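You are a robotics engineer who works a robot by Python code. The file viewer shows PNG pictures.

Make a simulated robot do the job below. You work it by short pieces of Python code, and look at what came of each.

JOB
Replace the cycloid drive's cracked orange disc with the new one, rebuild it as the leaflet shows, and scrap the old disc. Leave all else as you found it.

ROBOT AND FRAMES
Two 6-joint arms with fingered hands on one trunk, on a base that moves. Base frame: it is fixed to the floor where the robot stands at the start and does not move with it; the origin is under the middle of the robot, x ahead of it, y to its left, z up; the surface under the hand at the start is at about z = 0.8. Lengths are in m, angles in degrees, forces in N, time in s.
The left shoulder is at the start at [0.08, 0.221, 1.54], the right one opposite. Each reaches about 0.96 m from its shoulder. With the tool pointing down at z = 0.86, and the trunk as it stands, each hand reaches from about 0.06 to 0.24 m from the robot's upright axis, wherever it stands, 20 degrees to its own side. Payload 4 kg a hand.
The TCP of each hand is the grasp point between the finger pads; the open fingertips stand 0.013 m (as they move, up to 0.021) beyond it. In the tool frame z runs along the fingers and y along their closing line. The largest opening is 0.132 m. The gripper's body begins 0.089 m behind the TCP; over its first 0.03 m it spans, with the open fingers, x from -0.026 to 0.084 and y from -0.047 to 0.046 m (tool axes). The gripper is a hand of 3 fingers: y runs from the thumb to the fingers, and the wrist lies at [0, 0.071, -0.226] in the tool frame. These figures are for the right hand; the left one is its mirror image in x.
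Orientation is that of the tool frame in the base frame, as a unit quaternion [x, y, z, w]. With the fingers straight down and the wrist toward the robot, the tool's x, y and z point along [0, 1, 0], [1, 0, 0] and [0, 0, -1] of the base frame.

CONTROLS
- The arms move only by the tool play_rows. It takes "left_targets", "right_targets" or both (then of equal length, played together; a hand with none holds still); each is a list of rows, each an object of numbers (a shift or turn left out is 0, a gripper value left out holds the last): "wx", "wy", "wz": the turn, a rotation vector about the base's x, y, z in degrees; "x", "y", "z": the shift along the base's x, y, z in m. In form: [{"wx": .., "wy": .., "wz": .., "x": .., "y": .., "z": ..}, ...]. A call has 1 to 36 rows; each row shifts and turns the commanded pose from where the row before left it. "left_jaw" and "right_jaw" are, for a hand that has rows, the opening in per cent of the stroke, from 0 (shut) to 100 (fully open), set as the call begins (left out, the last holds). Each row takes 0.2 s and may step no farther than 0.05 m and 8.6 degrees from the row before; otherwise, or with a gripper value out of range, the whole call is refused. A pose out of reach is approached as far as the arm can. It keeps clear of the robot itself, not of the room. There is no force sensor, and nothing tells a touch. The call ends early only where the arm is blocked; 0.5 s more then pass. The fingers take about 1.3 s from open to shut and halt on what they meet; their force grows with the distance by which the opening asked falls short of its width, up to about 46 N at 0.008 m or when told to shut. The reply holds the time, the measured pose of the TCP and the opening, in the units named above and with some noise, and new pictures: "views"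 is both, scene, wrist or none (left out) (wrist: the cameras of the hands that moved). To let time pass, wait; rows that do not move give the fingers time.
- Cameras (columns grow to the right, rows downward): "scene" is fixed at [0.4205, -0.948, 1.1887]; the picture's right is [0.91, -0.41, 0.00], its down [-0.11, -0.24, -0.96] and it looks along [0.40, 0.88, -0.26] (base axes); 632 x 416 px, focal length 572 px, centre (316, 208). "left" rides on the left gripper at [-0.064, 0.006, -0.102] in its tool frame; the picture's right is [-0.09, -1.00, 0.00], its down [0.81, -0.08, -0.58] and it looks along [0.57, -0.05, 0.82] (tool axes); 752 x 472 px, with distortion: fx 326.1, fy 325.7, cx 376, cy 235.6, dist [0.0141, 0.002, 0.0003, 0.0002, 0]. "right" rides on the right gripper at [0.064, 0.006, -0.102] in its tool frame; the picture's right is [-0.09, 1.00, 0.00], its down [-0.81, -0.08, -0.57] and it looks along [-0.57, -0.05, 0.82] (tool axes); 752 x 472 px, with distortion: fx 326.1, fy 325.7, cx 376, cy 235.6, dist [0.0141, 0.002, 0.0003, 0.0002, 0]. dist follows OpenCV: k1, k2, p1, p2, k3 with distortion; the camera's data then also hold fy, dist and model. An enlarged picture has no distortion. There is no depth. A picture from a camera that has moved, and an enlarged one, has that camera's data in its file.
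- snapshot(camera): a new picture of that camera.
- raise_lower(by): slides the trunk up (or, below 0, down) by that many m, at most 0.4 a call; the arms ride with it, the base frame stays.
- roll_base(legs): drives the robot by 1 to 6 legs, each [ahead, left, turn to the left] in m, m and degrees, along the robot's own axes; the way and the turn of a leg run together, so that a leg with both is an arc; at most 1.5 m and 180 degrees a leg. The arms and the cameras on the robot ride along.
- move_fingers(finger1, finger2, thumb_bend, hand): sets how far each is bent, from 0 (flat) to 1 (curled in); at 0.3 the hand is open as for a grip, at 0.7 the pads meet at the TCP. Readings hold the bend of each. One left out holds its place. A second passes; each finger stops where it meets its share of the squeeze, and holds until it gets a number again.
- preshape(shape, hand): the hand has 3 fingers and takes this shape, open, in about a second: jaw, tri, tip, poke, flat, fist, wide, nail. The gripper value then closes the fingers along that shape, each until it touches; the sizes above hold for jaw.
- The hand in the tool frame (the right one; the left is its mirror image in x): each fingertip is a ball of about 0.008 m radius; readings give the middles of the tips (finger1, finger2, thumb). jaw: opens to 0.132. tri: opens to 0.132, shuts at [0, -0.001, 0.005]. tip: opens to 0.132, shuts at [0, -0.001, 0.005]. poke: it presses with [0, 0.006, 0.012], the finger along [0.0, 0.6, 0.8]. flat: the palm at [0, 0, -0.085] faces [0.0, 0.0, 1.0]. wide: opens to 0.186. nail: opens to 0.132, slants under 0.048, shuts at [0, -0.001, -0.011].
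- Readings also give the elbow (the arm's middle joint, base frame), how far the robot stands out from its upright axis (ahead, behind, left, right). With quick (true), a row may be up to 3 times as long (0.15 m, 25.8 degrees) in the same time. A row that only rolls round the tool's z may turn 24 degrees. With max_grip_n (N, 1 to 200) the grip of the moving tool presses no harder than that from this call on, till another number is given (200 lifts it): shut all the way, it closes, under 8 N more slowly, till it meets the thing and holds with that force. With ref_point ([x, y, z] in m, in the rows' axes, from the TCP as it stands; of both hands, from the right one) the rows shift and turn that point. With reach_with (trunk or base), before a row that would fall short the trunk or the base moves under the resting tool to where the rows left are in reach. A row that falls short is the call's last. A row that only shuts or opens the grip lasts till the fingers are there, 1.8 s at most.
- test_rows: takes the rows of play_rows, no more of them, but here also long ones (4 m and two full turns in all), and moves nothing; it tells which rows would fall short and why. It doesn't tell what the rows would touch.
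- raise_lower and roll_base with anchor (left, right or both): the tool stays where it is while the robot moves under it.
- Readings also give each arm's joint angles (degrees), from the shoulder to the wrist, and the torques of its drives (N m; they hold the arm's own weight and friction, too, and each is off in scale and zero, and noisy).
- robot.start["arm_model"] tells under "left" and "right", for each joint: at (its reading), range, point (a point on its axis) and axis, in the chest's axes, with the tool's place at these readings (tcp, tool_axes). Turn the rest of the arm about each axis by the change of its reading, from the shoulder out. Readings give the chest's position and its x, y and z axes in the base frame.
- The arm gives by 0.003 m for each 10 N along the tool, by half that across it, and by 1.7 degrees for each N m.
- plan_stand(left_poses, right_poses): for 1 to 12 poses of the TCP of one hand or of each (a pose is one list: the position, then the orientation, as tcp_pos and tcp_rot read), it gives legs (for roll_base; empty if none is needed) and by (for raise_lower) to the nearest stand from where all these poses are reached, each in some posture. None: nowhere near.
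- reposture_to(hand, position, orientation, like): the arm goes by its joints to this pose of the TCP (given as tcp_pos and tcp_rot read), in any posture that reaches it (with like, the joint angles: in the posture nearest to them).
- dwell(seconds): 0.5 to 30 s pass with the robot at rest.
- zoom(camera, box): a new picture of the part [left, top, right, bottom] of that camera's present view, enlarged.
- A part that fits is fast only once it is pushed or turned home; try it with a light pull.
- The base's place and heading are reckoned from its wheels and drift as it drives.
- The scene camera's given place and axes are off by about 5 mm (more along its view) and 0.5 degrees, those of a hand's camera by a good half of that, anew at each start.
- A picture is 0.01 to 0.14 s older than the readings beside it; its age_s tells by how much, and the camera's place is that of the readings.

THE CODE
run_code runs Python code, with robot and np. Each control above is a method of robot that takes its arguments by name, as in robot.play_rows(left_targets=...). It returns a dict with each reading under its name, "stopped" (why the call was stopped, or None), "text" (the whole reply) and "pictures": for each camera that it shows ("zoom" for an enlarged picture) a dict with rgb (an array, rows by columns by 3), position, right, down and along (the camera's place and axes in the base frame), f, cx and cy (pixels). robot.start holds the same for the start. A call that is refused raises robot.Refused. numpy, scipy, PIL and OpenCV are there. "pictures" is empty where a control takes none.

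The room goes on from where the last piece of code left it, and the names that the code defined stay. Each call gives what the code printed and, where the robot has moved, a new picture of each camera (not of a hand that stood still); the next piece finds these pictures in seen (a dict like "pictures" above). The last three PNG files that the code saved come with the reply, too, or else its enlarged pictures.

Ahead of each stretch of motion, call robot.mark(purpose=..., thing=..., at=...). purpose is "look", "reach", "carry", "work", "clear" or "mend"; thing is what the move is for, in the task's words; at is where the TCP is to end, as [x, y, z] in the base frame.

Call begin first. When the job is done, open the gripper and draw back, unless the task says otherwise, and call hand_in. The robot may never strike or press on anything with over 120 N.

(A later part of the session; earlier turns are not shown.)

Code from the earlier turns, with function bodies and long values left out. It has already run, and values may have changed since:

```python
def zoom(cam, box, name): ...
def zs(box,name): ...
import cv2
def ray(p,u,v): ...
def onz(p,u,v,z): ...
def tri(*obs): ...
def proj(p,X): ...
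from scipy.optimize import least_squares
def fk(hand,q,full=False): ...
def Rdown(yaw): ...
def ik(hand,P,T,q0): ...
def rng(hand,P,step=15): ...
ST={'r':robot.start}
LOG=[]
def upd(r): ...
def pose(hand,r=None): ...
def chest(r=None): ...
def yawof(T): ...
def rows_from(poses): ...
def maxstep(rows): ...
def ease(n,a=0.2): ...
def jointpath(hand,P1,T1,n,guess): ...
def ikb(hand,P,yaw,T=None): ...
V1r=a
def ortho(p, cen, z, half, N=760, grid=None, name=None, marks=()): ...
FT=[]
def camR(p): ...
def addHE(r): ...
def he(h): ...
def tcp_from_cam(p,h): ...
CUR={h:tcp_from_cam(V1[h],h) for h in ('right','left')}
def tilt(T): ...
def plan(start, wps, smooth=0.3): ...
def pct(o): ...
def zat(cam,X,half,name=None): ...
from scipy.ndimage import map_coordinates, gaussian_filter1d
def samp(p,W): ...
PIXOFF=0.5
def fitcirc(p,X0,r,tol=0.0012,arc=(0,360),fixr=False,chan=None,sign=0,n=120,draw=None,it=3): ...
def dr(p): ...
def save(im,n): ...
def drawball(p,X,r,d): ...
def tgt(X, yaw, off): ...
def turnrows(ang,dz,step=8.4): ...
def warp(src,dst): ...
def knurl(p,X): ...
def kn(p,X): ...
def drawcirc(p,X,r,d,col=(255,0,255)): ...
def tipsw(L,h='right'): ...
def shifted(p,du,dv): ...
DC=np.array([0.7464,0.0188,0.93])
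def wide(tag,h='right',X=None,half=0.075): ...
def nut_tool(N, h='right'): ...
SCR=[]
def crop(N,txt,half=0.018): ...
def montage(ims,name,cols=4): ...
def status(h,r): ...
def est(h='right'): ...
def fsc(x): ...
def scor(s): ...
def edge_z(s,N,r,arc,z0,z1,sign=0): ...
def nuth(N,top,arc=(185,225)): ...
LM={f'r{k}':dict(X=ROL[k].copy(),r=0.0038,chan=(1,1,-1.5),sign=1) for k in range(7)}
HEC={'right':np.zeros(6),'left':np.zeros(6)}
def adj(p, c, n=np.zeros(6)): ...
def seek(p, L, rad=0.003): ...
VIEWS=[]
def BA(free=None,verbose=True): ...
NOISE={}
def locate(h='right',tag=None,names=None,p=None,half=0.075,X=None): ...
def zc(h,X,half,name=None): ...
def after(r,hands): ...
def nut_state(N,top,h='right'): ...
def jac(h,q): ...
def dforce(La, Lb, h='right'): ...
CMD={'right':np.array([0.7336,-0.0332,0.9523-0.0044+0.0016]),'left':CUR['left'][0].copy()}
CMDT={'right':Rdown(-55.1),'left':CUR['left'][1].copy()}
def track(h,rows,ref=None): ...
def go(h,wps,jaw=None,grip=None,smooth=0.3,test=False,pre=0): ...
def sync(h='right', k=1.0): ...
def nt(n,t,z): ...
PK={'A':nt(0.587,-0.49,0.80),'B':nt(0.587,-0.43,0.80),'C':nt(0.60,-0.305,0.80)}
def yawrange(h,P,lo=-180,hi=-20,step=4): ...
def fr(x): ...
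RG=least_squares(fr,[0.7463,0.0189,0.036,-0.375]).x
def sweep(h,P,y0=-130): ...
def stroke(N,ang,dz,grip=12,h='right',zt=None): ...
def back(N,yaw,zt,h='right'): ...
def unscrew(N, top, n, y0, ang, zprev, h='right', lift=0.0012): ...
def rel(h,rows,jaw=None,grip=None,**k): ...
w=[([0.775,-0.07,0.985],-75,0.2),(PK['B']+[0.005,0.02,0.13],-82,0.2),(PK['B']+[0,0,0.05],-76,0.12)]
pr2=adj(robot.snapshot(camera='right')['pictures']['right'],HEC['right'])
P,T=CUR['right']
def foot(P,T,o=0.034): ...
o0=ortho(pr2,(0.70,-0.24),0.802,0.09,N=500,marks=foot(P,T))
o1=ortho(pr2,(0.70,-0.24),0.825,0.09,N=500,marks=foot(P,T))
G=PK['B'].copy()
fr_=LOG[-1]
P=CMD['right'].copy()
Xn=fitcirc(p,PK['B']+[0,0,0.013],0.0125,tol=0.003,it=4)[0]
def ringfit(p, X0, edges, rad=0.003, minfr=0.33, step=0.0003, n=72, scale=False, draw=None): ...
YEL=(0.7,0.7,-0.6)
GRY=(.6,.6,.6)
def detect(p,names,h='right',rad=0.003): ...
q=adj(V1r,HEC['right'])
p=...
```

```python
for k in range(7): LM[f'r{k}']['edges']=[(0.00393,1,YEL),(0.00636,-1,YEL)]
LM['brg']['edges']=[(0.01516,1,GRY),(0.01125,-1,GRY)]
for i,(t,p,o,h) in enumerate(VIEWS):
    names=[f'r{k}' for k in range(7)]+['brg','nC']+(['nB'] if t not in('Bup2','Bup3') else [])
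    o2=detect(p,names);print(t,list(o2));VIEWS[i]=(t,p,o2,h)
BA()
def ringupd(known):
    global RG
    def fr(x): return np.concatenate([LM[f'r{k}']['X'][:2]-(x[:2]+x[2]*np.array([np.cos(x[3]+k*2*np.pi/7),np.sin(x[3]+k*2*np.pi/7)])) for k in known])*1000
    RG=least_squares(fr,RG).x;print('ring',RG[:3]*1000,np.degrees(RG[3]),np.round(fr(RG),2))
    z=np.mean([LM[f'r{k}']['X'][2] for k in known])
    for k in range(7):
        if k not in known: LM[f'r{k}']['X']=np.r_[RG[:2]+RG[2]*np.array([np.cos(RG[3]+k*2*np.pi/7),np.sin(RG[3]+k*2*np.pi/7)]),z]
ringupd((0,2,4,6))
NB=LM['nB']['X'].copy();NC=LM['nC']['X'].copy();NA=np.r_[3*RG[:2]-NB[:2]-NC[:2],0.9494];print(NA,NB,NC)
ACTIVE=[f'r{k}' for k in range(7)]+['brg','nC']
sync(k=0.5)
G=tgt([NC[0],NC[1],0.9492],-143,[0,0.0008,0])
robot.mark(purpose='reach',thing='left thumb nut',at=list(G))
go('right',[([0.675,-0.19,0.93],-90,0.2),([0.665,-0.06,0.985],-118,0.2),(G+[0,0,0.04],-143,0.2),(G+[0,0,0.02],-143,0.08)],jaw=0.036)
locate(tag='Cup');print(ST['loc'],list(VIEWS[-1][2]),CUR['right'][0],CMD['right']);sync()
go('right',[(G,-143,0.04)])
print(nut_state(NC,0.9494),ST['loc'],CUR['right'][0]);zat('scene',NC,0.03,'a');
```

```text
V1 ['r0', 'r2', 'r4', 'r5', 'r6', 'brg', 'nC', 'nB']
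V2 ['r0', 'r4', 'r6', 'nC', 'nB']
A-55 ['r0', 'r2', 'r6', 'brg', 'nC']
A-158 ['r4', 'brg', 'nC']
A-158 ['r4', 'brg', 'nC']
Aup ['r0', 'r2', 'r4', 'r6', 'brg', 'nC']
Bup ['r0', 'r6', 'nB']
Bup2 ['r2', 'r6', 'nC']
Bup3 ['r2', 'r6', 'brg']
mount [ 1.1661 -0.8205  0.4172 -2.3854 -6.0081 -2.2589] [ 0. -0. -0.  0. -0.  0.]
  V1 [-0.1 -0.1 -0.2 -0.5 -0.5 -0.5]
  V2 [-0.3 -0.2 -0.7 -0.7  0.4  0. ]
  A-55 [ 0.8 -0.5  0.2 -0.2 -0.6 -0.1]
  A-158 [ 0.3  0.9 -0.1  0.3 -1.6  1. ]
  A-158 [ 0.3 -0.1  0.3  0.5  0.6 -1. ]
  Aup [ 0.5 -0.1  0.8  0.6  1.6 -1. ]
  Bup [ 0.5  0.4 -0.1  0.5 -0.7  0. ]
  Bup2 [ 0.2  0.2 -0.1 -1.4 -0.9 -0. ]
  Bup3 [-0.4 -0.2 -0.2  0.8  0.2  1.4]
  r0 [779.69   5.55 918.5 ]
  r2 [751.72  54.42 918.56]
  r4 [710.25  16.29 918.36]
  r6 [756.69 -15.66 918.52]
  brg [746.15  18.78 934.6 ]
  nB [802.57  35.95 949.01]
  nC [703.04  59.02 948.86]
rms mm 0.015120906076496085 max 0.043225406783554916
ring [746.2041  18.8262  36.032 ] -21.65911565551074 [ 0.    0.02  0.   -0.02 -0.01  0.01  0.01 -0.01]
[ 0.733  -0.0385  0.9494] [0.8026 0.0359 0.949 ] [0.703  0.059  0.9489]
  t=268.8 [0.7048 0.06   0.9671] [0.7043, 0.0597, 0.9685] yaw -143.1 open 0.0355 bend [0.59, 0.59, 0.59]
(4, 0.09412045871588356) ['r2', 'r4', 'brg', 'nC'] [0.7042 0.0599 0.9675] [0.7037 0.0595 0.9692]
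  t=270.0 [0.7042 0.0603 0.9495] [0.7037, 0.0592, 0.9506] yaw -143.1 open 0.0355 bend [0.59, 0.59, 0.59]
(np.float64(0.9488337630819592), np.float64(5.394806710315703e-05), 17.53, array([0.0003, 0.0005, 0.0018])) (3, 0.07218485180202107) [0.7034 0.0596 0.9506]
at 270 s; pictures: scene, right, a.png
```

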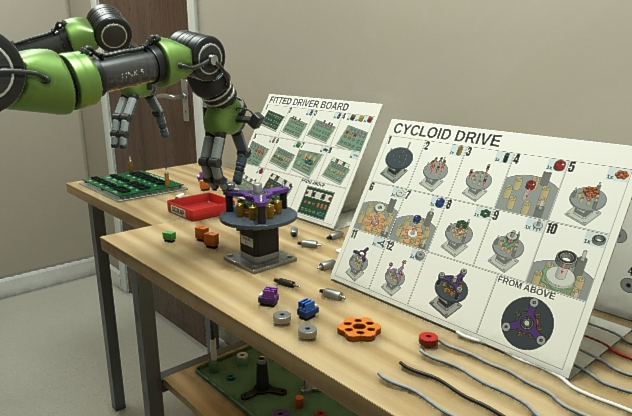

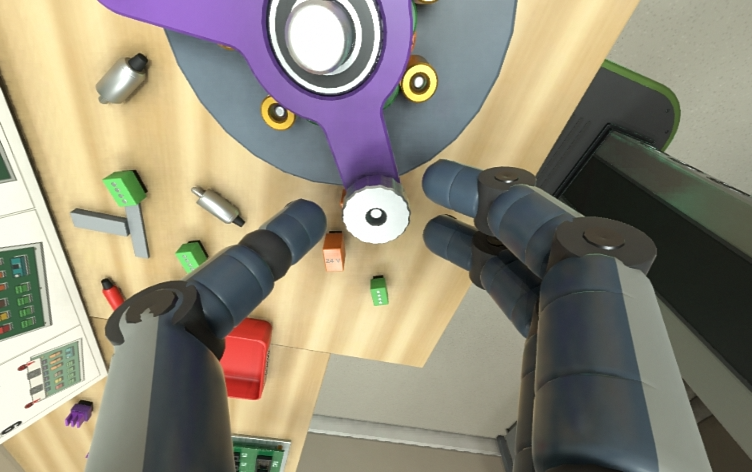

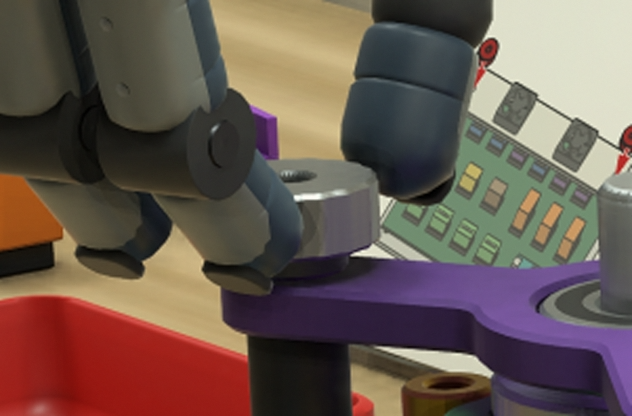

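```python
ACTIVE=[f'r{k}' for k in range(7)]+['brg']
sync(k=0.8)
robot.mark(purpose='work',thing='left thumb nut (unscrew)',at=list(G))
def unscrew(N,top,n,y0,ang,zprev,h='right',lift=0.0012):
    for i in range(n):
        zt=max(0.9487,top-0.0015)
        back(N,y0,zt);z,e,k,tl=nut_state(N,top);print('open',round(z,5),round(e,5),k,tl,ST['loc'])
        if e>0.0015 or np.abs(tl[:2]).max()>0.003: print('off centre');return top,False,zprev
        sync(k=0.6)
        stroke(N,ang,lift,zt=zt);top+=(ang-4)/360*0.001
        z,e,k,tl=nut_state(N,top);print('held',round(z,5),round(e,5),k,tl,ST['loc'],'thread',round(top,5));crop(N,str(len(SCR)))
        if z-zprev>0.0007 and top>0.9523: print('free?');return top,True,z
        zprev=z
    return top,False,zprev
stroke(NC,100,0.0003,grip=16,zt=0.9487)
z,e,k,tl=nut_state(NC,0.9492);print(z,e,k,tl,ST['loc']);crop(NC,'C1')
if abs((k-17.5+10)%20-10)<8 and tl[2]<0.0015:
    top,free,zp=unscrew(NC,0.9492,5,-144,102,z,lift=0.0006)
montage(SCR[-6:],'a',3);
```

```text
t=273.5 [0.7022 0.0598 0.9479] [0.7027, 0.0588, 0.9496] yaw -42.9 open 0.0184 bend [0.66, 0.66, 0.64]
0.9488618708349879 3.3718852957049444e-05 0.75 [ 0.0005  0.001  -0.0006] (2, 0.020376525130503)
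  t=277.8 [0.705  0.0584 0.9468] [0.704, 0.0598, 0.9484] yaw -144.0 open 0.035 bend [0.6, 0.59, 0.59]
open 0.94911 6e-05 2.74 [-0.0001  0.0006 -0.0016] (3, 0.06053969283012264)
  t=282.3 [0.7019 0.0611 0.9476] [0.704, 0.0599, 0.9482] yaw -41.9 open 0.0174 bend [0.66, 0.65, 0.64]
held 0.949 7e-05 3.95 [-0.0009  0.0012 -0.0012] (1, 0.005061363120828024) thread 0.94947
  t=285.7 [0.7057 0.0592 0.9484] [0.705, 0.059, 0.9488] yaw -143.8 open 0.0352 bend [0.59, 0.59, 0.59]
open 0.94943 0.00011 4.1 [-0.0002  0.0011 -0.0009] (3, 0.04048702805536763)
  t=290.3 [0.7018 0.061  0.9487] [0.7036, 0.0586, 0.9487] yaw -42.0 open 0.018 bend [0.66, 0.66, 0.64]
held 0.94965 0.00016 2.73 [-0.0003  0.001  -0.0013] (2, 0.02019559685134695) thread 0.94974
  t=293.7 [0.7041 0.0596 0.9476] [0.704, 0.0584, 0.9474] yaw -143.7 open 0.0346 bend [0.6, 0.59, 0.59]
open 0.94965 7e-05 3.76 [-0.0002  0.0008 -0.0019] (3, 0.036514693590547036)
  t=298.7 [0.7025 0.06   0.9473] [0.7036, 0.0591, 0.9488] yaw -42.2 open 0.0186 bend [0.66, 0.66, 0.64]
held 0.94983 0.00016 1.13 [ 0.      0.0007 -0.0014] (2, 0.01307624080761948) thread 0.95002
  t=302.9 [0.7033 0.058  0.9476] [0.7049, 0.0578, 0.9469] yaw -144.0 open 0.0355 bend [0.6, 0.6, 0.59]
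open 0.94995 4e-05 1.63 [-0.0006  0.0006 -0.0025] (3, 0.013113200905573994)
  t=307.9 [0.7006 0.0608 0.9479] [0.7027, 0.0589, 0.9488] yaw -42.0 open 0.0185 bend [0.65, 0.66, 0.64]
held 0.94999 0.0 19.37 [ 0.0001  0.0013 -0.0017] (2, 0.03832960955425804) thread 0.95029
  t=312.0 [0.7031 0.0598 0.9489] [0.7035, 0.0588, 0.9487] yaw -143.9 open 0.0353 bend [0.6, 0.59, 0.59]
open 0.95022 9e-05 19.9 [ 0.0004  0.0003 -0.0019] (3, 0.014816545326829075)
  t=317.0 [0.7019 0.06   0.9479] [0.7026, 0.0588, 0.9469] yaw -42.2 open 0.0171 bend [0.65, 0.66, 0.64]
held 0.95012 0.0001 0.49 [ 0.      0.0012 -0.0022] (1, 0.0012372785883635945) thread 0.95056
at 317 s; pictures: scene, right, a.png
```

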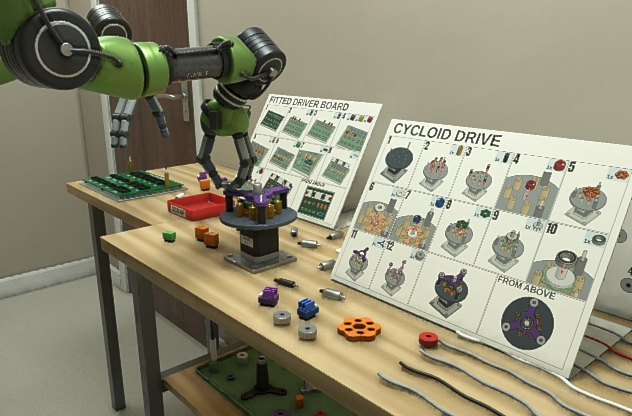

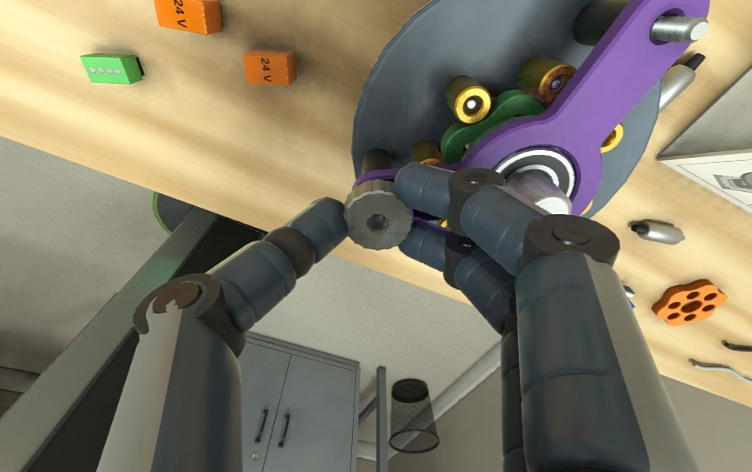

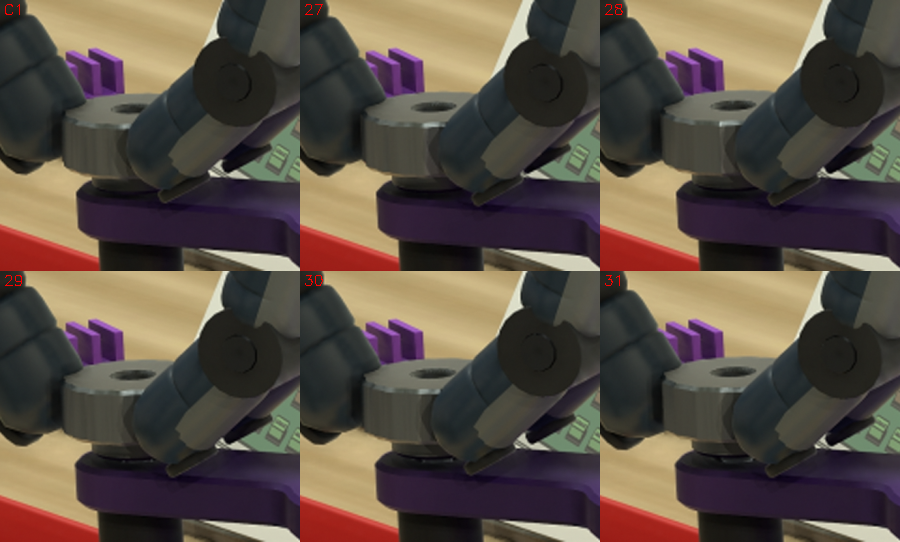

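```python
top,free,zp=unscrew(NC,top,6,-144,102,zp,lift=0.001)
if not free: top,free,zp=unscrew(NC,top,3,-144,102,zp,lift=0.002)
montage(SCR[-6:],'a',3);
```

```text
t=320.5 [0.7047 0.061  0.9476] [0.7062, 0.0598, 0.9473] yaw -143.9 open 0.0349 bend [0.6, 0.6, 0.59]
open 0.95047 0.00014 0.94 [-0.      0.002  -0.0029] (3, 0.03795413324014371)
  t=324.2 [0.7026 0.0604 0.9492] [0.7016, 0.0599, 0.9493] yaw -42.1 open 0.0177 bend [0.65, 0.65, 0.64]
held 0.95066 7e-05 11.38 [ 0.0001  0.0013 -0.0012] (2, 0.008319550067382995) thread 0.95083
  t=328.4 [0.7037 0.0584 0.9482] [0.7045, 0.0583, 0.9493] yaw -143.9 open 0.0337 bend [0.59, 0.59, 0.6]
open 0.95077 0.0001 11.85 [-0.     -0.0003 -0.0021] (3, 0.061469218217317115)
  t=333.0 [0.702  0.0601 0.9488] [0.7033, 0.0603, 0.9493] yaw -42.0 open 0.0176 bend [0.66, 0.66, 0.64]
held 0.95082 8e-05 10.79 [ 0.0001  0.0006 -0.0015] (2, 0.026912514825573147) thread 0.95111
  t=336.4 [0.7031 0.0598 0.949 ] [0.7028, 0.0599, 0.9497] yaw -144.0 open 0.0354 bend [0.59, 0.59, 0.59]
open 0.951 7e-05 10.45 [ 0.0006  0.0007 -0.0014] (3, 0.10371031222920027)
  t=340.9 [0.7042 0.0589 0.9487] [0.7039, 0.0592, 0.9506] yaw -41.8 open 0.0182 bend [0.66, 0.66, 0.63]
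held 0.95004 0.00035 7.41 [ 0.0002 -0.0001 -0.0012] (1, 0.004173955717718347) thread 0.95138
  t=344.3 [0.7043 0.0592 0.9499] [0.7054, 0.0585, 0.9495] yaw -144.0 open 0.0352 bend [0.6, 0.59, 0.59]
open 0.95126 0.00013 7.72 [-0.0006  0.0011 -0.0011] (3, 0.02925208307350763)
  t=349.2 [0.7031 0.0591 0.9495] [0.7041, 0.0604, 0.9503] yaw -41.8 open 0.0185 bend [0.66, 0.66, 0.64]
held 0.95161 3e-05 8.14 [-0.0004  0.0005 -0.0009] (2, 0.019074290374787452) thread 0.95165
  t=352.6 [0.704  0.059  0.9508] [0.7051, 0.0593, 0.9517] yaw -143.9 open 0.035 bend [0.59, 0.59, 0.59]
open 0.95157 9e-05 8.53 [ 0.0002  0.0007 -0.0004] (3, 0.045560665192019796)
  t=357.0 [0.7013 0.0591 0.9496] [0.7033, 0.0584, 0.9502] yaw -42.2 open 0.0183 bend [0.66, 0.66, 0.64]
held 0.95179 0.00011 7.59 [ 0.0003  0.0007 -0.001 ] (2, 0.022220659949212122) thread 0.95192
  t=360.5 [0.7039 0.0602 0.9513] [0.7047, 0.059, 0.9506] yaw -144.1 open 0.0337 bend [0.6, 0.59, 0.6]
open 0.9519 0.00011 7.73 [ 0.0005  0.0013 -0.0009] (3, 0.02743829393612869)
  t=365.3 [0.7024 0.0597 0.95  ] [0.7028, 0.0593, 0.9523] yaw -42.1 open 0.0159 bend [0.65, 0.66, 0.65]
held 0.95153 0.00016 3.03 [ 0.001   0.0013 -0.0013] (1, 0.00499937949825535) thread 0.95219
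  t=368.7 [0.703  0.0611 0.9512] [0.7051, 0.0594, 0.9514] yaw -143.8 open 0.0353 bend [0.59, 0.6, 0.59]
open 0.95211 5e-05 3.31 [ 0.0004  0.0007 -0.0009] (3, 0.02465076002974765)
  t=373.3 [0.7026 0.0603 0.9508] [0.7014, 0.0601, 0.9517] yaw -41.8 open 0.0181 bend [0.66, 0.65, 0.64]
held 0.95207 0.00011 3.92 [-0.0005  0.0013 -0.0006] (2, 0.04273788829523856) thread 0.95247
  t=376.7 [0.7045 0.0585 0.9513] [0.7053, 0.0589, 0.9523] yaw -143.9 open 0.0347 bend [0.6, 0.59, 0.59]
open 0.95236 8e-05 4.06 [-0.0006  0.0006 -0.0005] (3, 0.04925263881554913)
  t=381.5 [0.7041 0.0597 0.9521] [0.7042, 0.06, 0.9521] yaw -42.0 open 0.0176 bend [0.66, 0.66, 0.64]
held 0.95263 4e-05 3.22 [-0.      0.0003 -0.0003] (3, 0.02236141537172912) thread 0.95274
  t=384.9 [0.703  0.0596 0.9522] [0.7033, 0.0589, 0.9537] yaw -143.7 open 0.0357 bend [0.59, 0.59, 0.59]
open 0.95278 9e-05 4.1 [ 0.0002  0.     -0.0002] (3, 0.04902647634131212)
  t=389.3 [0.7022 0.0596 0.954 ] [0.7039, 0.0594, 0.953] yaw -42.0 open 0.0182 bend [0.66, 0.66, 0.64]
held 0.95401 0.00015 3.14 [ 0.0002  0.0006 -0.0008] (3, 0.058163723277758) thread 0.95301
free?
at 389 s; pictures: scene, right, a.png
```

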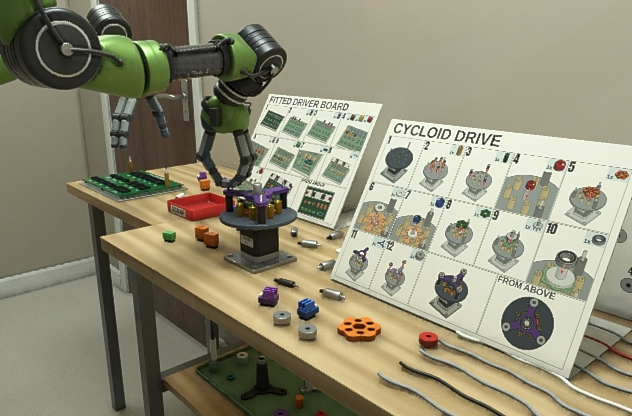

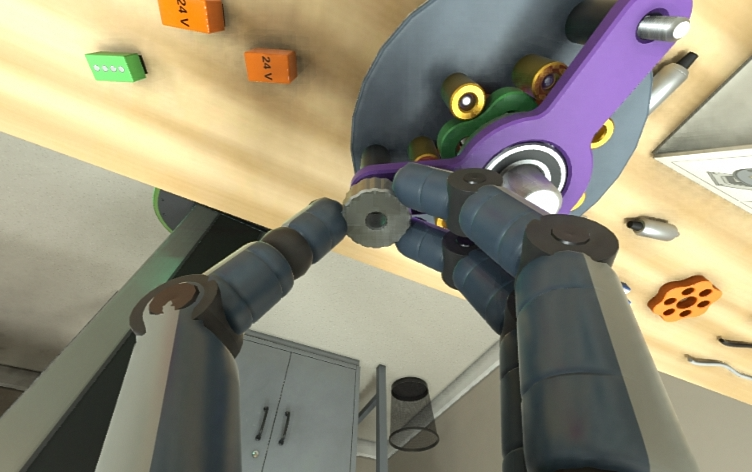

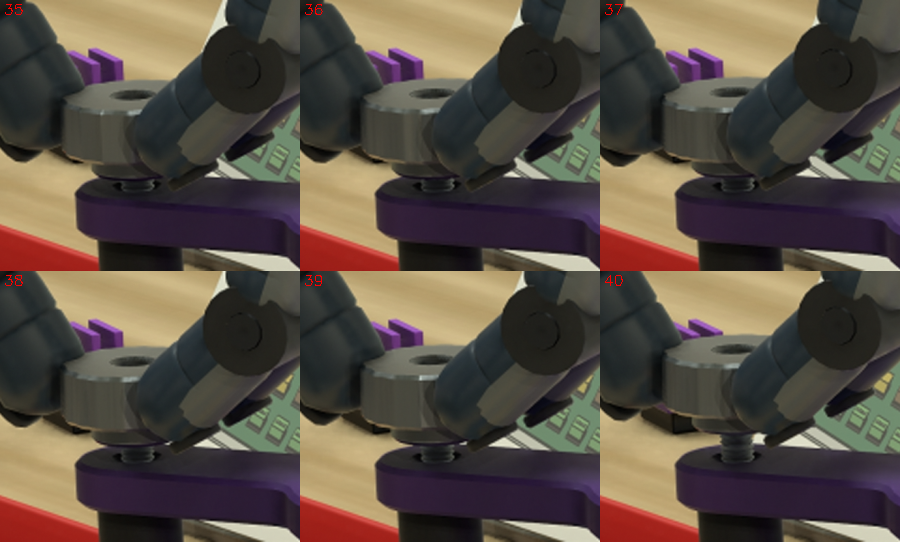

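```python
PK['C']=nt(0.60,-0.315,0.801)
robot.mark(purpose='carry',thing='left thumb nut',at=list(PK['C']+[0,0,0.012]))
P=CMD['right'].copy()
w=[(P+[0,0,0.003],-43,0.015),(P+[0,0,0.009],-50,0.02),(P+[0,0,0.028],-62,0.05)]
go('right',w,test=True);go('right',w)
pC=locate(tag='Cup2');print(ST['loc'],list(VIEWS[-1][2]));sync();zat('scene',NC+[0,0,0.012],0.025,'a')
w=[([0.66,-0.02,0.985],-95,0.2),(PK['C']+[-0.01,0.005,0.14],-135,0.2),(PK['C']+[0,0,0.045],-140,0.12)]
go('right',w+[(PK['C']+[0,0,0.012],-140,0.1)],test=True)
```

```text
6 every row is in reach
  t=391.0 [0.7009 0.0608 0.9815] [0.7025, 0.0591, 0.9821] yaw -62.1 open 0.0179 bend [0.66, 0.66, 0.64]
(4, 0.08171214673172618) ['r0', 'r2', 'r6', 'brg']
17 every row is in reach
at 391 s; pictures: scene, right, a.png
```

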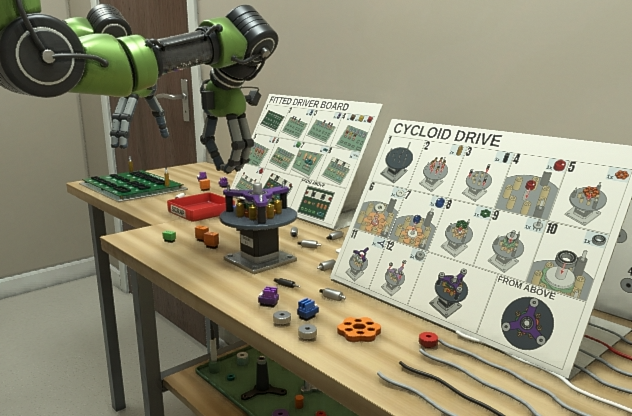

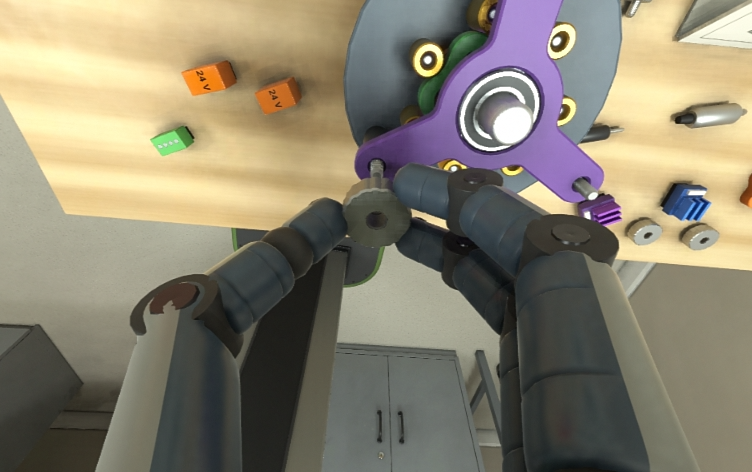

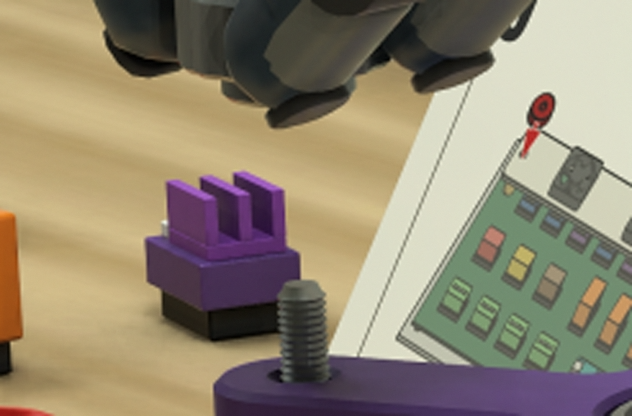

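```python
go('right',w);sync(k=0.8);fr_=LOG[-1]
G=PK['C'].copy();G[2]=0.8135
go('right',[(G+[0,0,0.006],-140,0.06),(G,-140,0.015)]);print(dforce(LOG[-1],fr_))
zat('scene',PK['C']+[0,0,0.012],0.03,'c')
robot.mark(purpose='clear',thing='left thumb nut',at=list(G+[0,0,0.03]))
rel('right',[{}],jaw=0.0235)
P=CMD['right'].copy()
go('right',[(P+[0,0,0.03],None,0.07)],jaw=0.031,pre=1)
p=zc('right',PK['C']+[0,0,0.013],0.026,'b')
Xn=fitcirc(p,PK['C']+[0,0,0.013],0.0125,tol=0.003,it=4)[0];print(Xn);PK['C']=Xn
pr3=adj(robot.snapshot(camera='right')['pictures']['right'],HEC['right'])
ortho(pr3,(0.64,0.04),0.801,0.22,grid=0.05,name='a');
```

```text
t=394.8 [ 0.6678 -0.1192  0.8456] [0.6682, -0.1213, 0.8461] yaw -140.0 open 0.018 bend [0.66, 0.67, 0.64]
  t=396.3 [ 0.6657 -0.1208  0.8135] [0.666, -0.1215, 0.8139] yaw -139.9 open 0.0185 bend [0.66, 0.67, 0.64]
[ 2.2484 -0.3707 -4.0275]
  t=397.1 [ 0.6657 -0.1208  0.8132] [0.6661, -0.1215, 0.8136] yaw -139.9 open 0.0232 bend [0.64, 0.65, 0.63]
  t=398.8 [ 0.6681 -0.1211  0.8427] [0.6681, -0.1218, 0.8432] yaw -140.0 open 0.031 bend [0.61, 0.61, 0.6]
[ 0.6666 -0.1213  0.814 ]
at 399 s; pictures: scene, right, c.png, b.png, a.png
```

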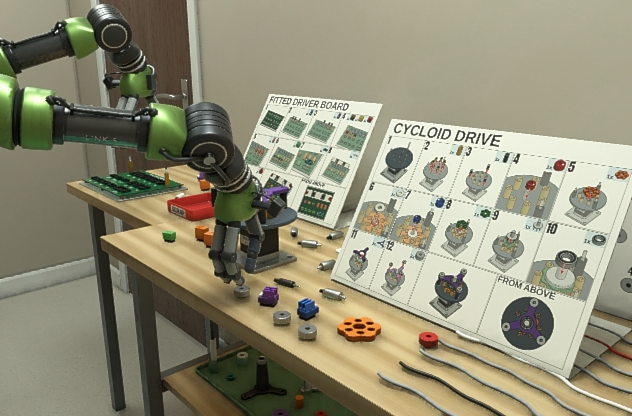

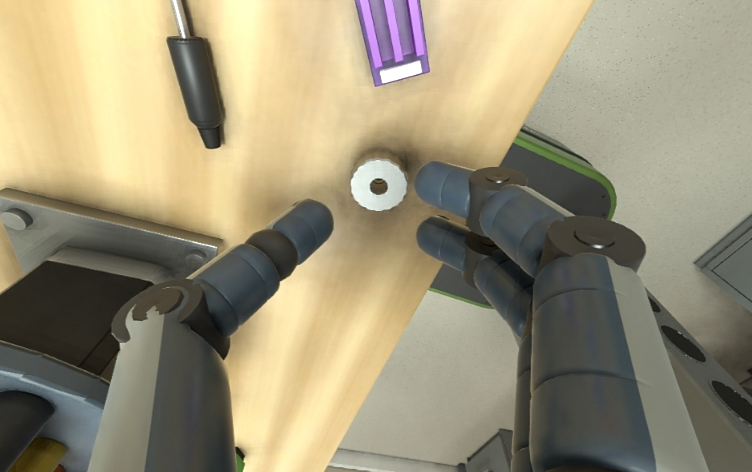

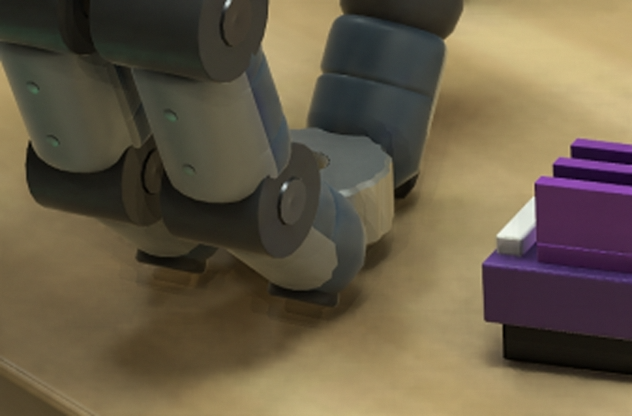

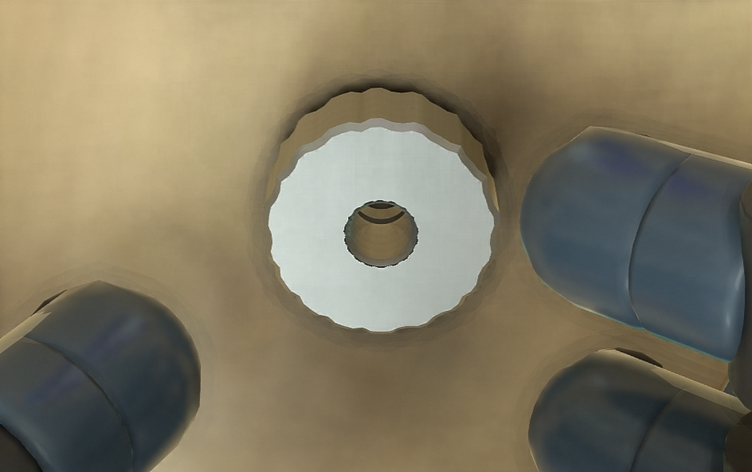

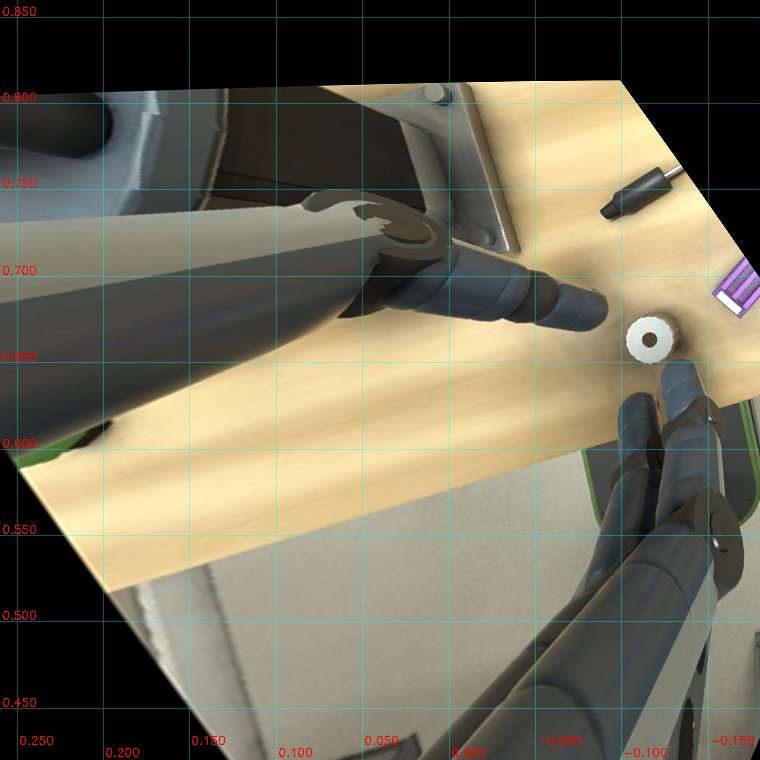

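```python
q=adj(V1r,HEC['right'])
im=ortho(pC,RG[:2],0.9359,0.075,grid=0.01,marks=[(RG[0],RG[1],0.025),(RG[0],RG[1],0.0175),(*NA[:2],0.010),(*NC[:2],0.010),(*NC[:2],0.0033),(*NA[:2],0.0033)],name='a')
ARM=np.degrees(np.arctan2(*(NB[:2]-RG[:2])[::-1]));print(ARM,np.linalg.norm(NB[:2]-RG[:2]),np.degrees(np.arctan2(*(NC[:2]-RG[:2])[::-1])))
def go2(wr,wl,jr=None,jl=None,test=False,smooth=0.3):
    a=rows_from(plan((CMD['right'],CMDT['right']),wr,smooth));b=rows_from(plan((CMD['left'],CMDT['left']),wl,smooth))
    n=max(len(a),len(b));a+=[dict(x=0.)]*(n-len(a));b+=[dict(x=0.)]*(n-len(b))
    if test:
        t=robot.test_rows(right_targets=a,left_targets=b)['text'];print(n,t.split('\n')[:2]);return
    kw=dict(right_targets=a,left_targets=b,views='wrist')
    if jr is not None: kw['right_jaw']=pct(jr)
    if jl is not None: kw['left_jaw']=pct(jl)
    r=robot.play_rows(**kw);track('right',a);track('left',b);after(r,['right','left'])
    short=[f'{a}: {r[a]}' for a in r if 'out of reach' in a or 'short' in a]
    if r['stopped'] or short:
        for h in CMD: CMD[h],CMDT[h]=CUR[h][0].copy(),CUR[h][1].copy()
        raise RuntimeError('stopped: '+str(r['stopped'])+str(short))
CUR['left']=tcp_from_cam(robot.snapshot(camera='left')['pictures']['left'],'left');print(CUR['left'][0],ST['r']['left_tcp_pos'])
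CMD['left']=(CUR['left'][0]+ST['r']['left_tcp_pos'])/2;CMDT['left']=CUR['left'][1].copy();sync('right',0.5)
CEN=np.r_[RG[:2],0];uB=np.array([np.cos(np.radians(ARM)),np.sin(np.radians(ARM)),0])
YS=ARM-180;GS=CEN+uB*0.0218+[0,0,0.9367]
wl=[([0.68,0.19,1.02],-150,0.18),(GS+[0,0,0.065],YS,0.15)]
wr=[([0.672,-0.15,0.93],-145,0.15),([0.745,-0.19,1.0],-152,0.15)]
go2(wr,wl+[(GS,YS,0.1)],test=True)
```

```text
16.896059253961273 0.058910970251327695 137.03859162633916
[0.5953 0.3366 1.0021] [0.5958, 0.3388, 1.0012]
16 ['every row is in reach', 'left fingertips at the last pose, as now bent (base frame): [[0.694, 0.016, 0.932], [0.701, -0.007, 0.932], [0.84, 0.048, 0.933]]']
at 399 s; pictures: scene, a.png
```

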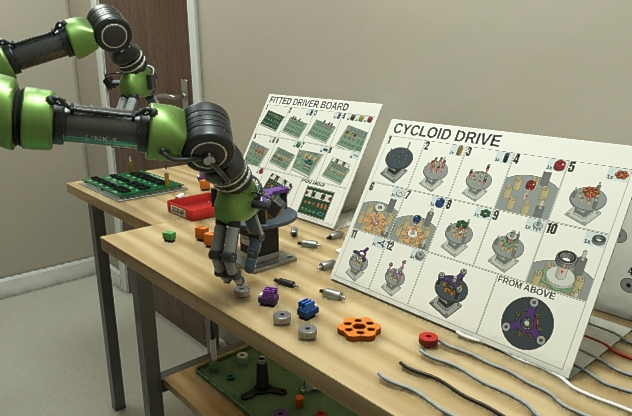

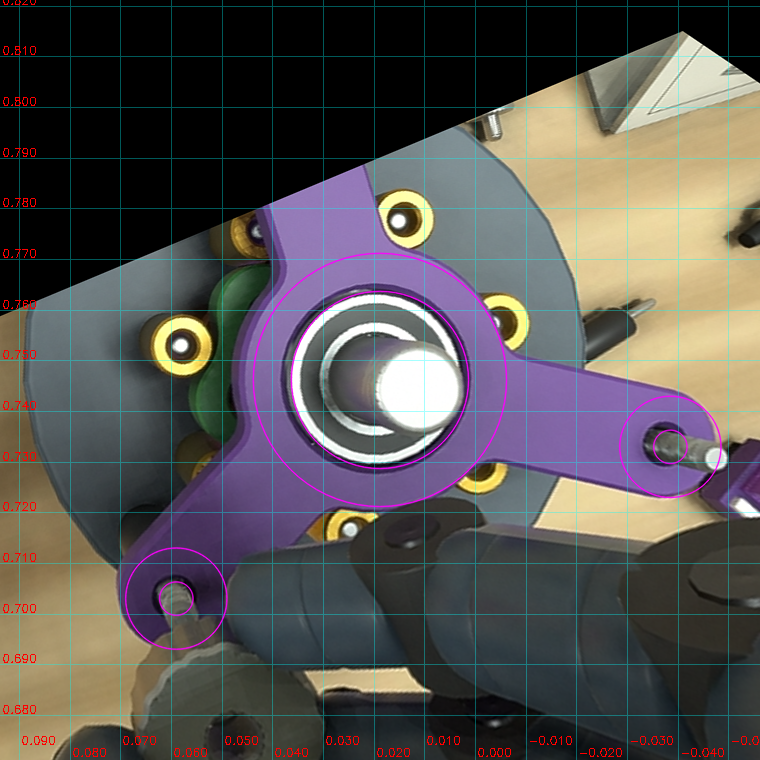

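```python
robot.mark(purpose='reach',thing='purple spider',at=list(GS))
go2(wr,wl,jl=0.106,jr=0.035)
ACTIVE=[f'r{k}' for k in range(7)]+['brg']
pR=locate('right',tag='Rwait');print(ST['loc'],list(VIEWS[-1][2]),CUR['right'][0],CMD['right']);sync('right',0.7)
p=zat('left',DC,0.07,'a');o=detect(p,ACTIVE,'left',rad=0.005);print(list(o));VIEWS.append(('Lup',p,o,'left'))
BA()
```

```text
t=402.9 [ 0.7461 -0.1906  1.0005] [0.7462, -0.1918, 0.9999] yaw -151.8 open 0.0347 bend [0.59, 0.59, 0.59]
  t=402.9 [0.7674 0.0256 1.0045] [0.768, 0.0264, 1.0036] yaw -163.1 open 0.1063 bend [0.38, 0.38, 0.38]
(2, 0.01189938186134233) ['r4', 'brg'] [ 0.7464 -0.1906  1.0008] [ 0.745 -0.19   1.   ]
['r0', 'r2', 'r4', 'r5', 'r6', 'brg']
mount [ 1.6641 -0.5466  0.074  -2.9254 -7.4105  0.0918] [ 0.0139 -0.0619  0.1198  2.1506  0.8959 -2.5741]
  V1 [-0.1  0.  -0.2 -0.6 -0.3 -1. ]
  V2 [-0.5 -0.3 -0.7 -0.8  0.2 -0.3]
  A-55 [ 0.3 -0.2  0.1 -0.1 -0.1 -0.5]
  A-158 [ 0.2  0.8 -0.3  0.2 -1.4  0.9]
  A-158 [ 0.2 -0.2  0.1  0.4  0.8 -1. ]
  Aup [ 0.1  0.2  0.7  0.7  2.1 -1.4]
  Bup [ 0.7  0.2 -0.3  0.2 -0.7 -0.1]
  Bup2 [-0.2  0.3 -0.3 -1.  -0.6 -0.4]
  Bup3 [-0.5 -0.1 -0.3  1.3  0.3  1. ]
  Cup [-0.6  0.   0.3  0.5 -0.8 -0.2]
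  Cup2 [ 0.6 -0.4  0.5 -1.5 -0.4  2.2]
  Rwait [-0.1 -0.2  0.2  0.   0.5  0.2]
  Lup [ 0.  -0.  -0.   0.4  0.4  0.6]
  r0 [779.37   5.36 918.69]
  r2 [751.48  54.43 918.62]
  r4 [709.85  16.35 918.52]
  r5 [725.33 -10.87 918.54]
  r6 [756.25 -15.79 918.59]
  brg [745.81  18.74 934.75]
  nB [802.38  35.72 949.22]
  nC [702.75  59.22 949.02]
rms mm 0.0173067915565723 max 0.06286969704633873
at 403 s; pictures: scene, right, left, a.png
```

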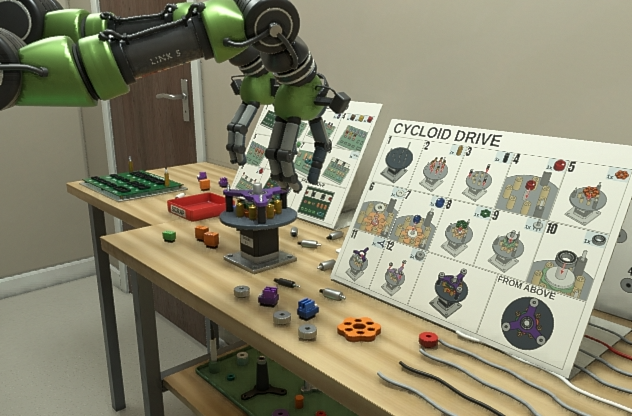

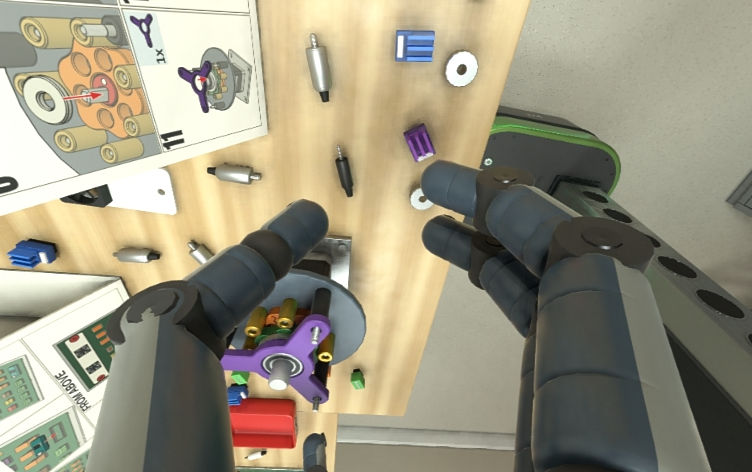

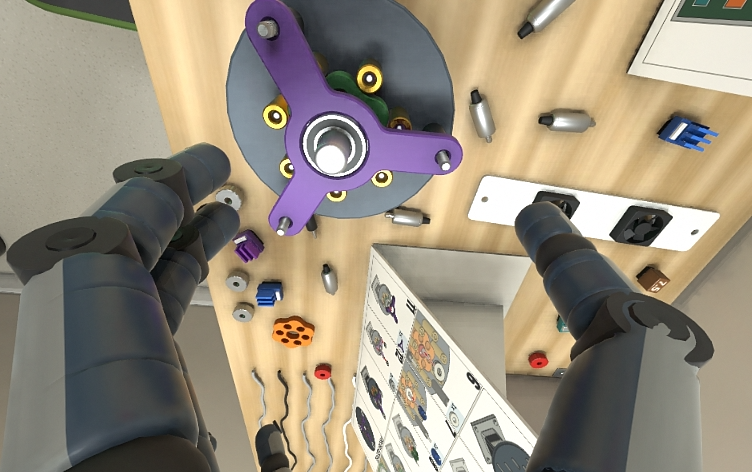

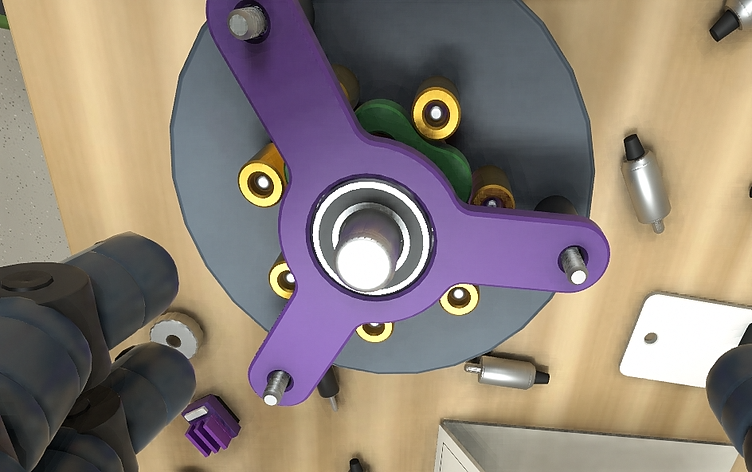

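```python
def derive(known):
    global CEN,NA,NB,NC,ARM,uB,DC
    ringupd(known);CEN=np.r_[RG[:2],0];DC=CEN+[0,0,0.925]
    ARM=np.degrees(RG[3])+38.58;uB=np.array([np.cos(np.radians(ARM)),np.sin(np.radians(ARM)),0])
    NB,NC,NA=[CEN+0.0589*np.array([np.cos(np.radians(ARM+a)),np.sin(np.radians(ARM+a)),0])+[0,0,0.949] for a in (0,120,240)]
    print('ARM',ARM,NA,NB,NC)
derive((0,2,4,5,6))
locate('left');sync('left');print(ST['loc'],CUR['left'][0],yawof(CUR['left'][1]),tilt(CUR['left'][1]))
YS=ARM-180;GS=CEN+uB*0.0216+[0,0,0.9365]
go('left',[(GS+[0,0,0.02],YS,0.08),(GS,YS,0.04)])
p=locate('left',tag='Lgrip');print(ST['loc'],CUR['left'][0],GS,yawof(CUR['left'][1]),tilt(CUR['left'][1]))
P,T=CUR['left'];tp=P+np.array(ST['r']['left_fingertips'])@T.T
pl=adj(robot.snapshot(camera='left')['pictures']['left'],HEC['left'],NOISE['left'])
ortho(pl,GS[:2],0.934,0.085,marks=[(*t[:2],0.008) for t in tp],name='a');zat('scene',GS,0.05,'b');
```

```text
ring [745.8603  18.7884  36.0889] -21.836700285622356 [ 0.01 -0.01 -0.02 -0.   -0.    0.01  0.01  0.01 -0.01 -0.01]
ARM 16.743299714377642 [ 0.7324 -0.0385  0.949 ] [0.8023 0.0358 0.949 ] [0.703  0.0592 0.949 ]
(6, 0.01838656780805875) [0.7674 0.0257 1.0044] -163.05505284198918 [-0.0728 -0.2824]
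  t=404.7 [0.7655 0.025  0.9355] [0.7685, 0.0246, 0.9332] yaw -163.1 open 0.1063 bend [0.38, 0.38, 0.38]
(2, 0.03686166897516886) [0.7662 0.0245 0.9351] [0.7665 0.025  0.9365] -163.07358723888814 [-0.0599  0.2217]
at 405 s; pictures: scene, left, a.png, b.png
```

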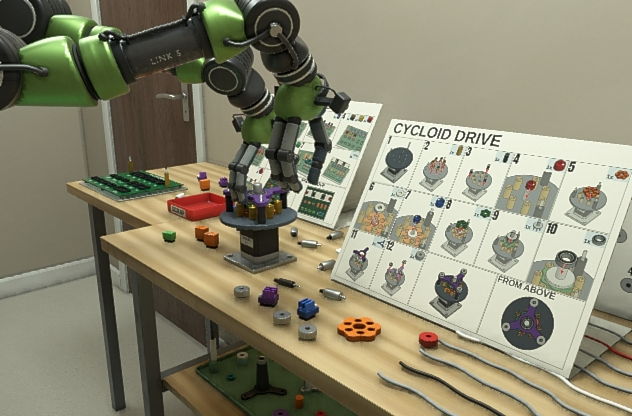

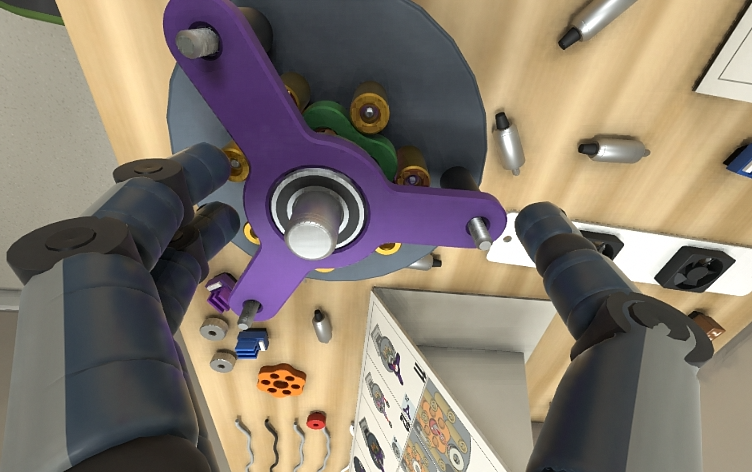

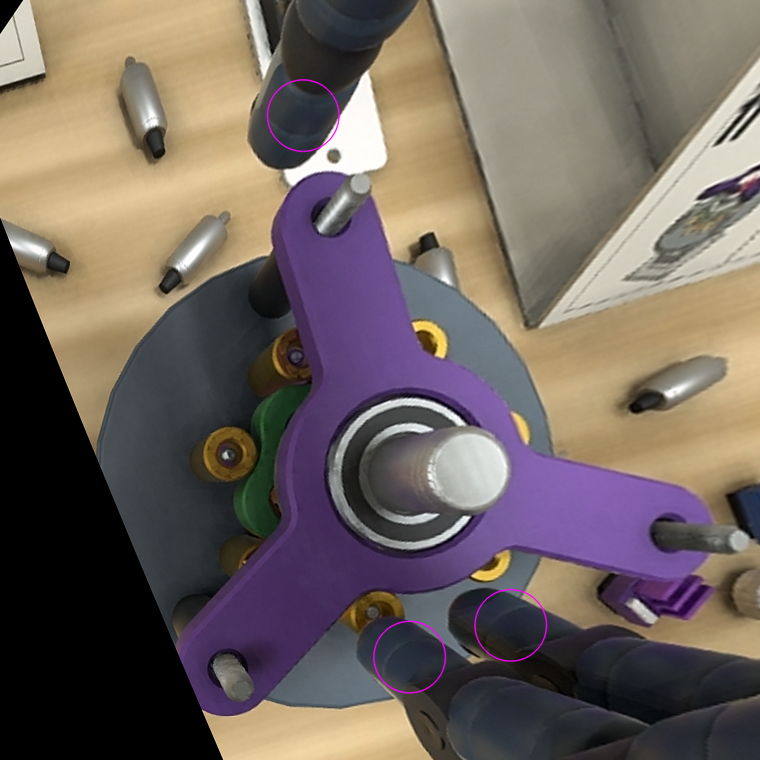

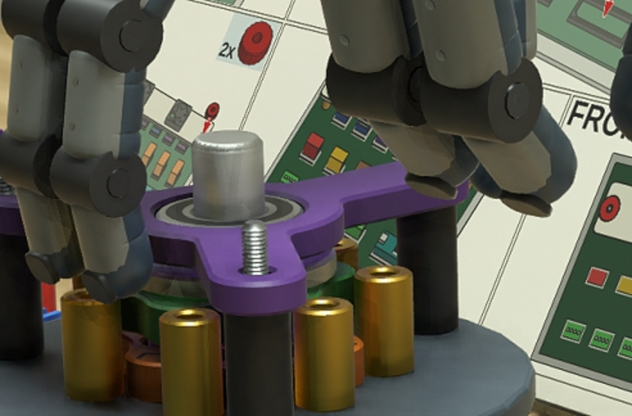

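```python
print(ST['r']['left_fingertips'],tp)
d=dr(pl)
for t in tp: drawball(pl,t,0.008,d)
save(d,'a')
seenFT={}
for h,s,o,b,t in FT: seenFT[(h,round(o,2))]=t
for k in sorted(seenFT): print(k,seenFT[k])
```

```text
[[-0.0121, 0.0608, 0.0052], [0.0116, 0.0606, 0.0049], [0.0004, -0.062, 0.0041]] [[ 0.7046  0.0184  0.93  ]
 [ 0.7116 -0.0042  0.9302]
 [ 0.8257  0.0422  0.931 ]]
('left', 0.11) [[-0.0121, 0.0608, 0.0052], [0.0116, 0.0606, 0.0049], [0.0004, -0.062, 0.0041]]
('right', 0.01) [[0.0121, 0.0211, 0.0048], [-0.0122, 0.0067, 0.0053], [0.0002, -0.015, 0.0036]]
('right', 0.02) [[0.0125, 0.0176, 0.0053], [-0.013, 0.0165, 0.0046], [-0.0001, -0.02, 0.0038]]
('right', 0.03) [[0.0118, 0.0252, 0.0045], [-0.0115, 0.0253, 0.0048], [-0.0005, -0.0251, 0.0039]]
('right', 0.04) [[0.0125, 0.0257, 0.0044], [-0.0114, 0.0259, 0.0054], [-0.0001, -0.0258, 0.0039]]
at 405 s; pictures: a.png
```

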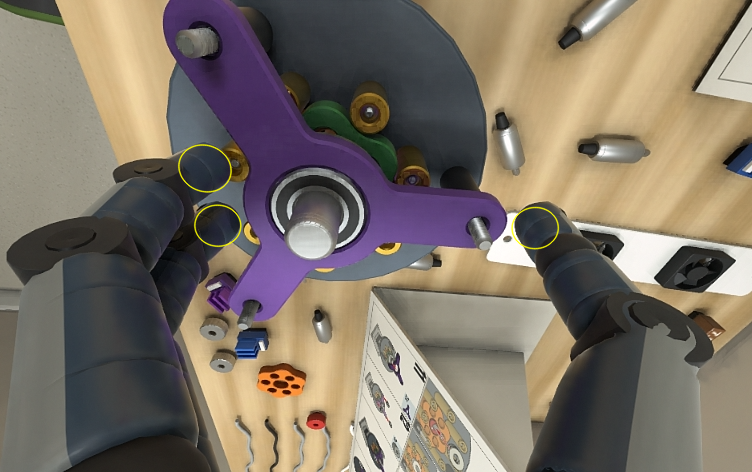

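```python
sync('left',0.8);d=GS-CMD['left']
rel('left',[dict(x=d[0],y=d[1],z=d[2]),{},{},{}],jaw=0.0,grip=14)
p=locate('left',tag='Lheld');print(ST['loc'],CUR['left'][0],ST['r']['left_fingertips']);SP0=(CUR['left'][0].copy(),CUR['left'][1].copy(),p);fl0=LOG[-1]
robot.mark(purpose='carry',thing='purple spider',at=[0.56,0.40,1.0])
P=CMD['left'].copy()
go('left',[(P+[0,0,0.005],None,0.01)])
p=locate('left');print(ST['loc'],CUR['left'][0],dforce(LOG[-1],fl0,'left'))
zat('scene',DC+[0,0,0.01],0.045,'a');zat('right',DC,0.07,'b');zat('left',DC,0.07,'c');
```

```text
t=406.5 [0.7674 0.0253 0.9358] [0.7676, 0.0257, 0.9343] yaw -163.0 open 0.0892 bend [0.43, 0.42, 0.43]
(2, 0.13830692762489646) [0.7667 0.0254 0.9358] [[-0.0122, 0.0517, 0.0052], [0.0119, 0.0532, 0.0047], [-0.0002, -0.0532, 0.0042]]
  t=407.5 [0.7666 0.0265 0.9402] [0.7678, 0.0249, 0.9387] yaw -163.1 open 0.0891 bend [0.43, 0.42, 0.43]
(1, 0.006480265373528137) [0.767  0.0253 0.9408] [-0.9795  1.067   2.539 ]
at 407 s; pictures: scene, left, a.png, b.png, c.png
```

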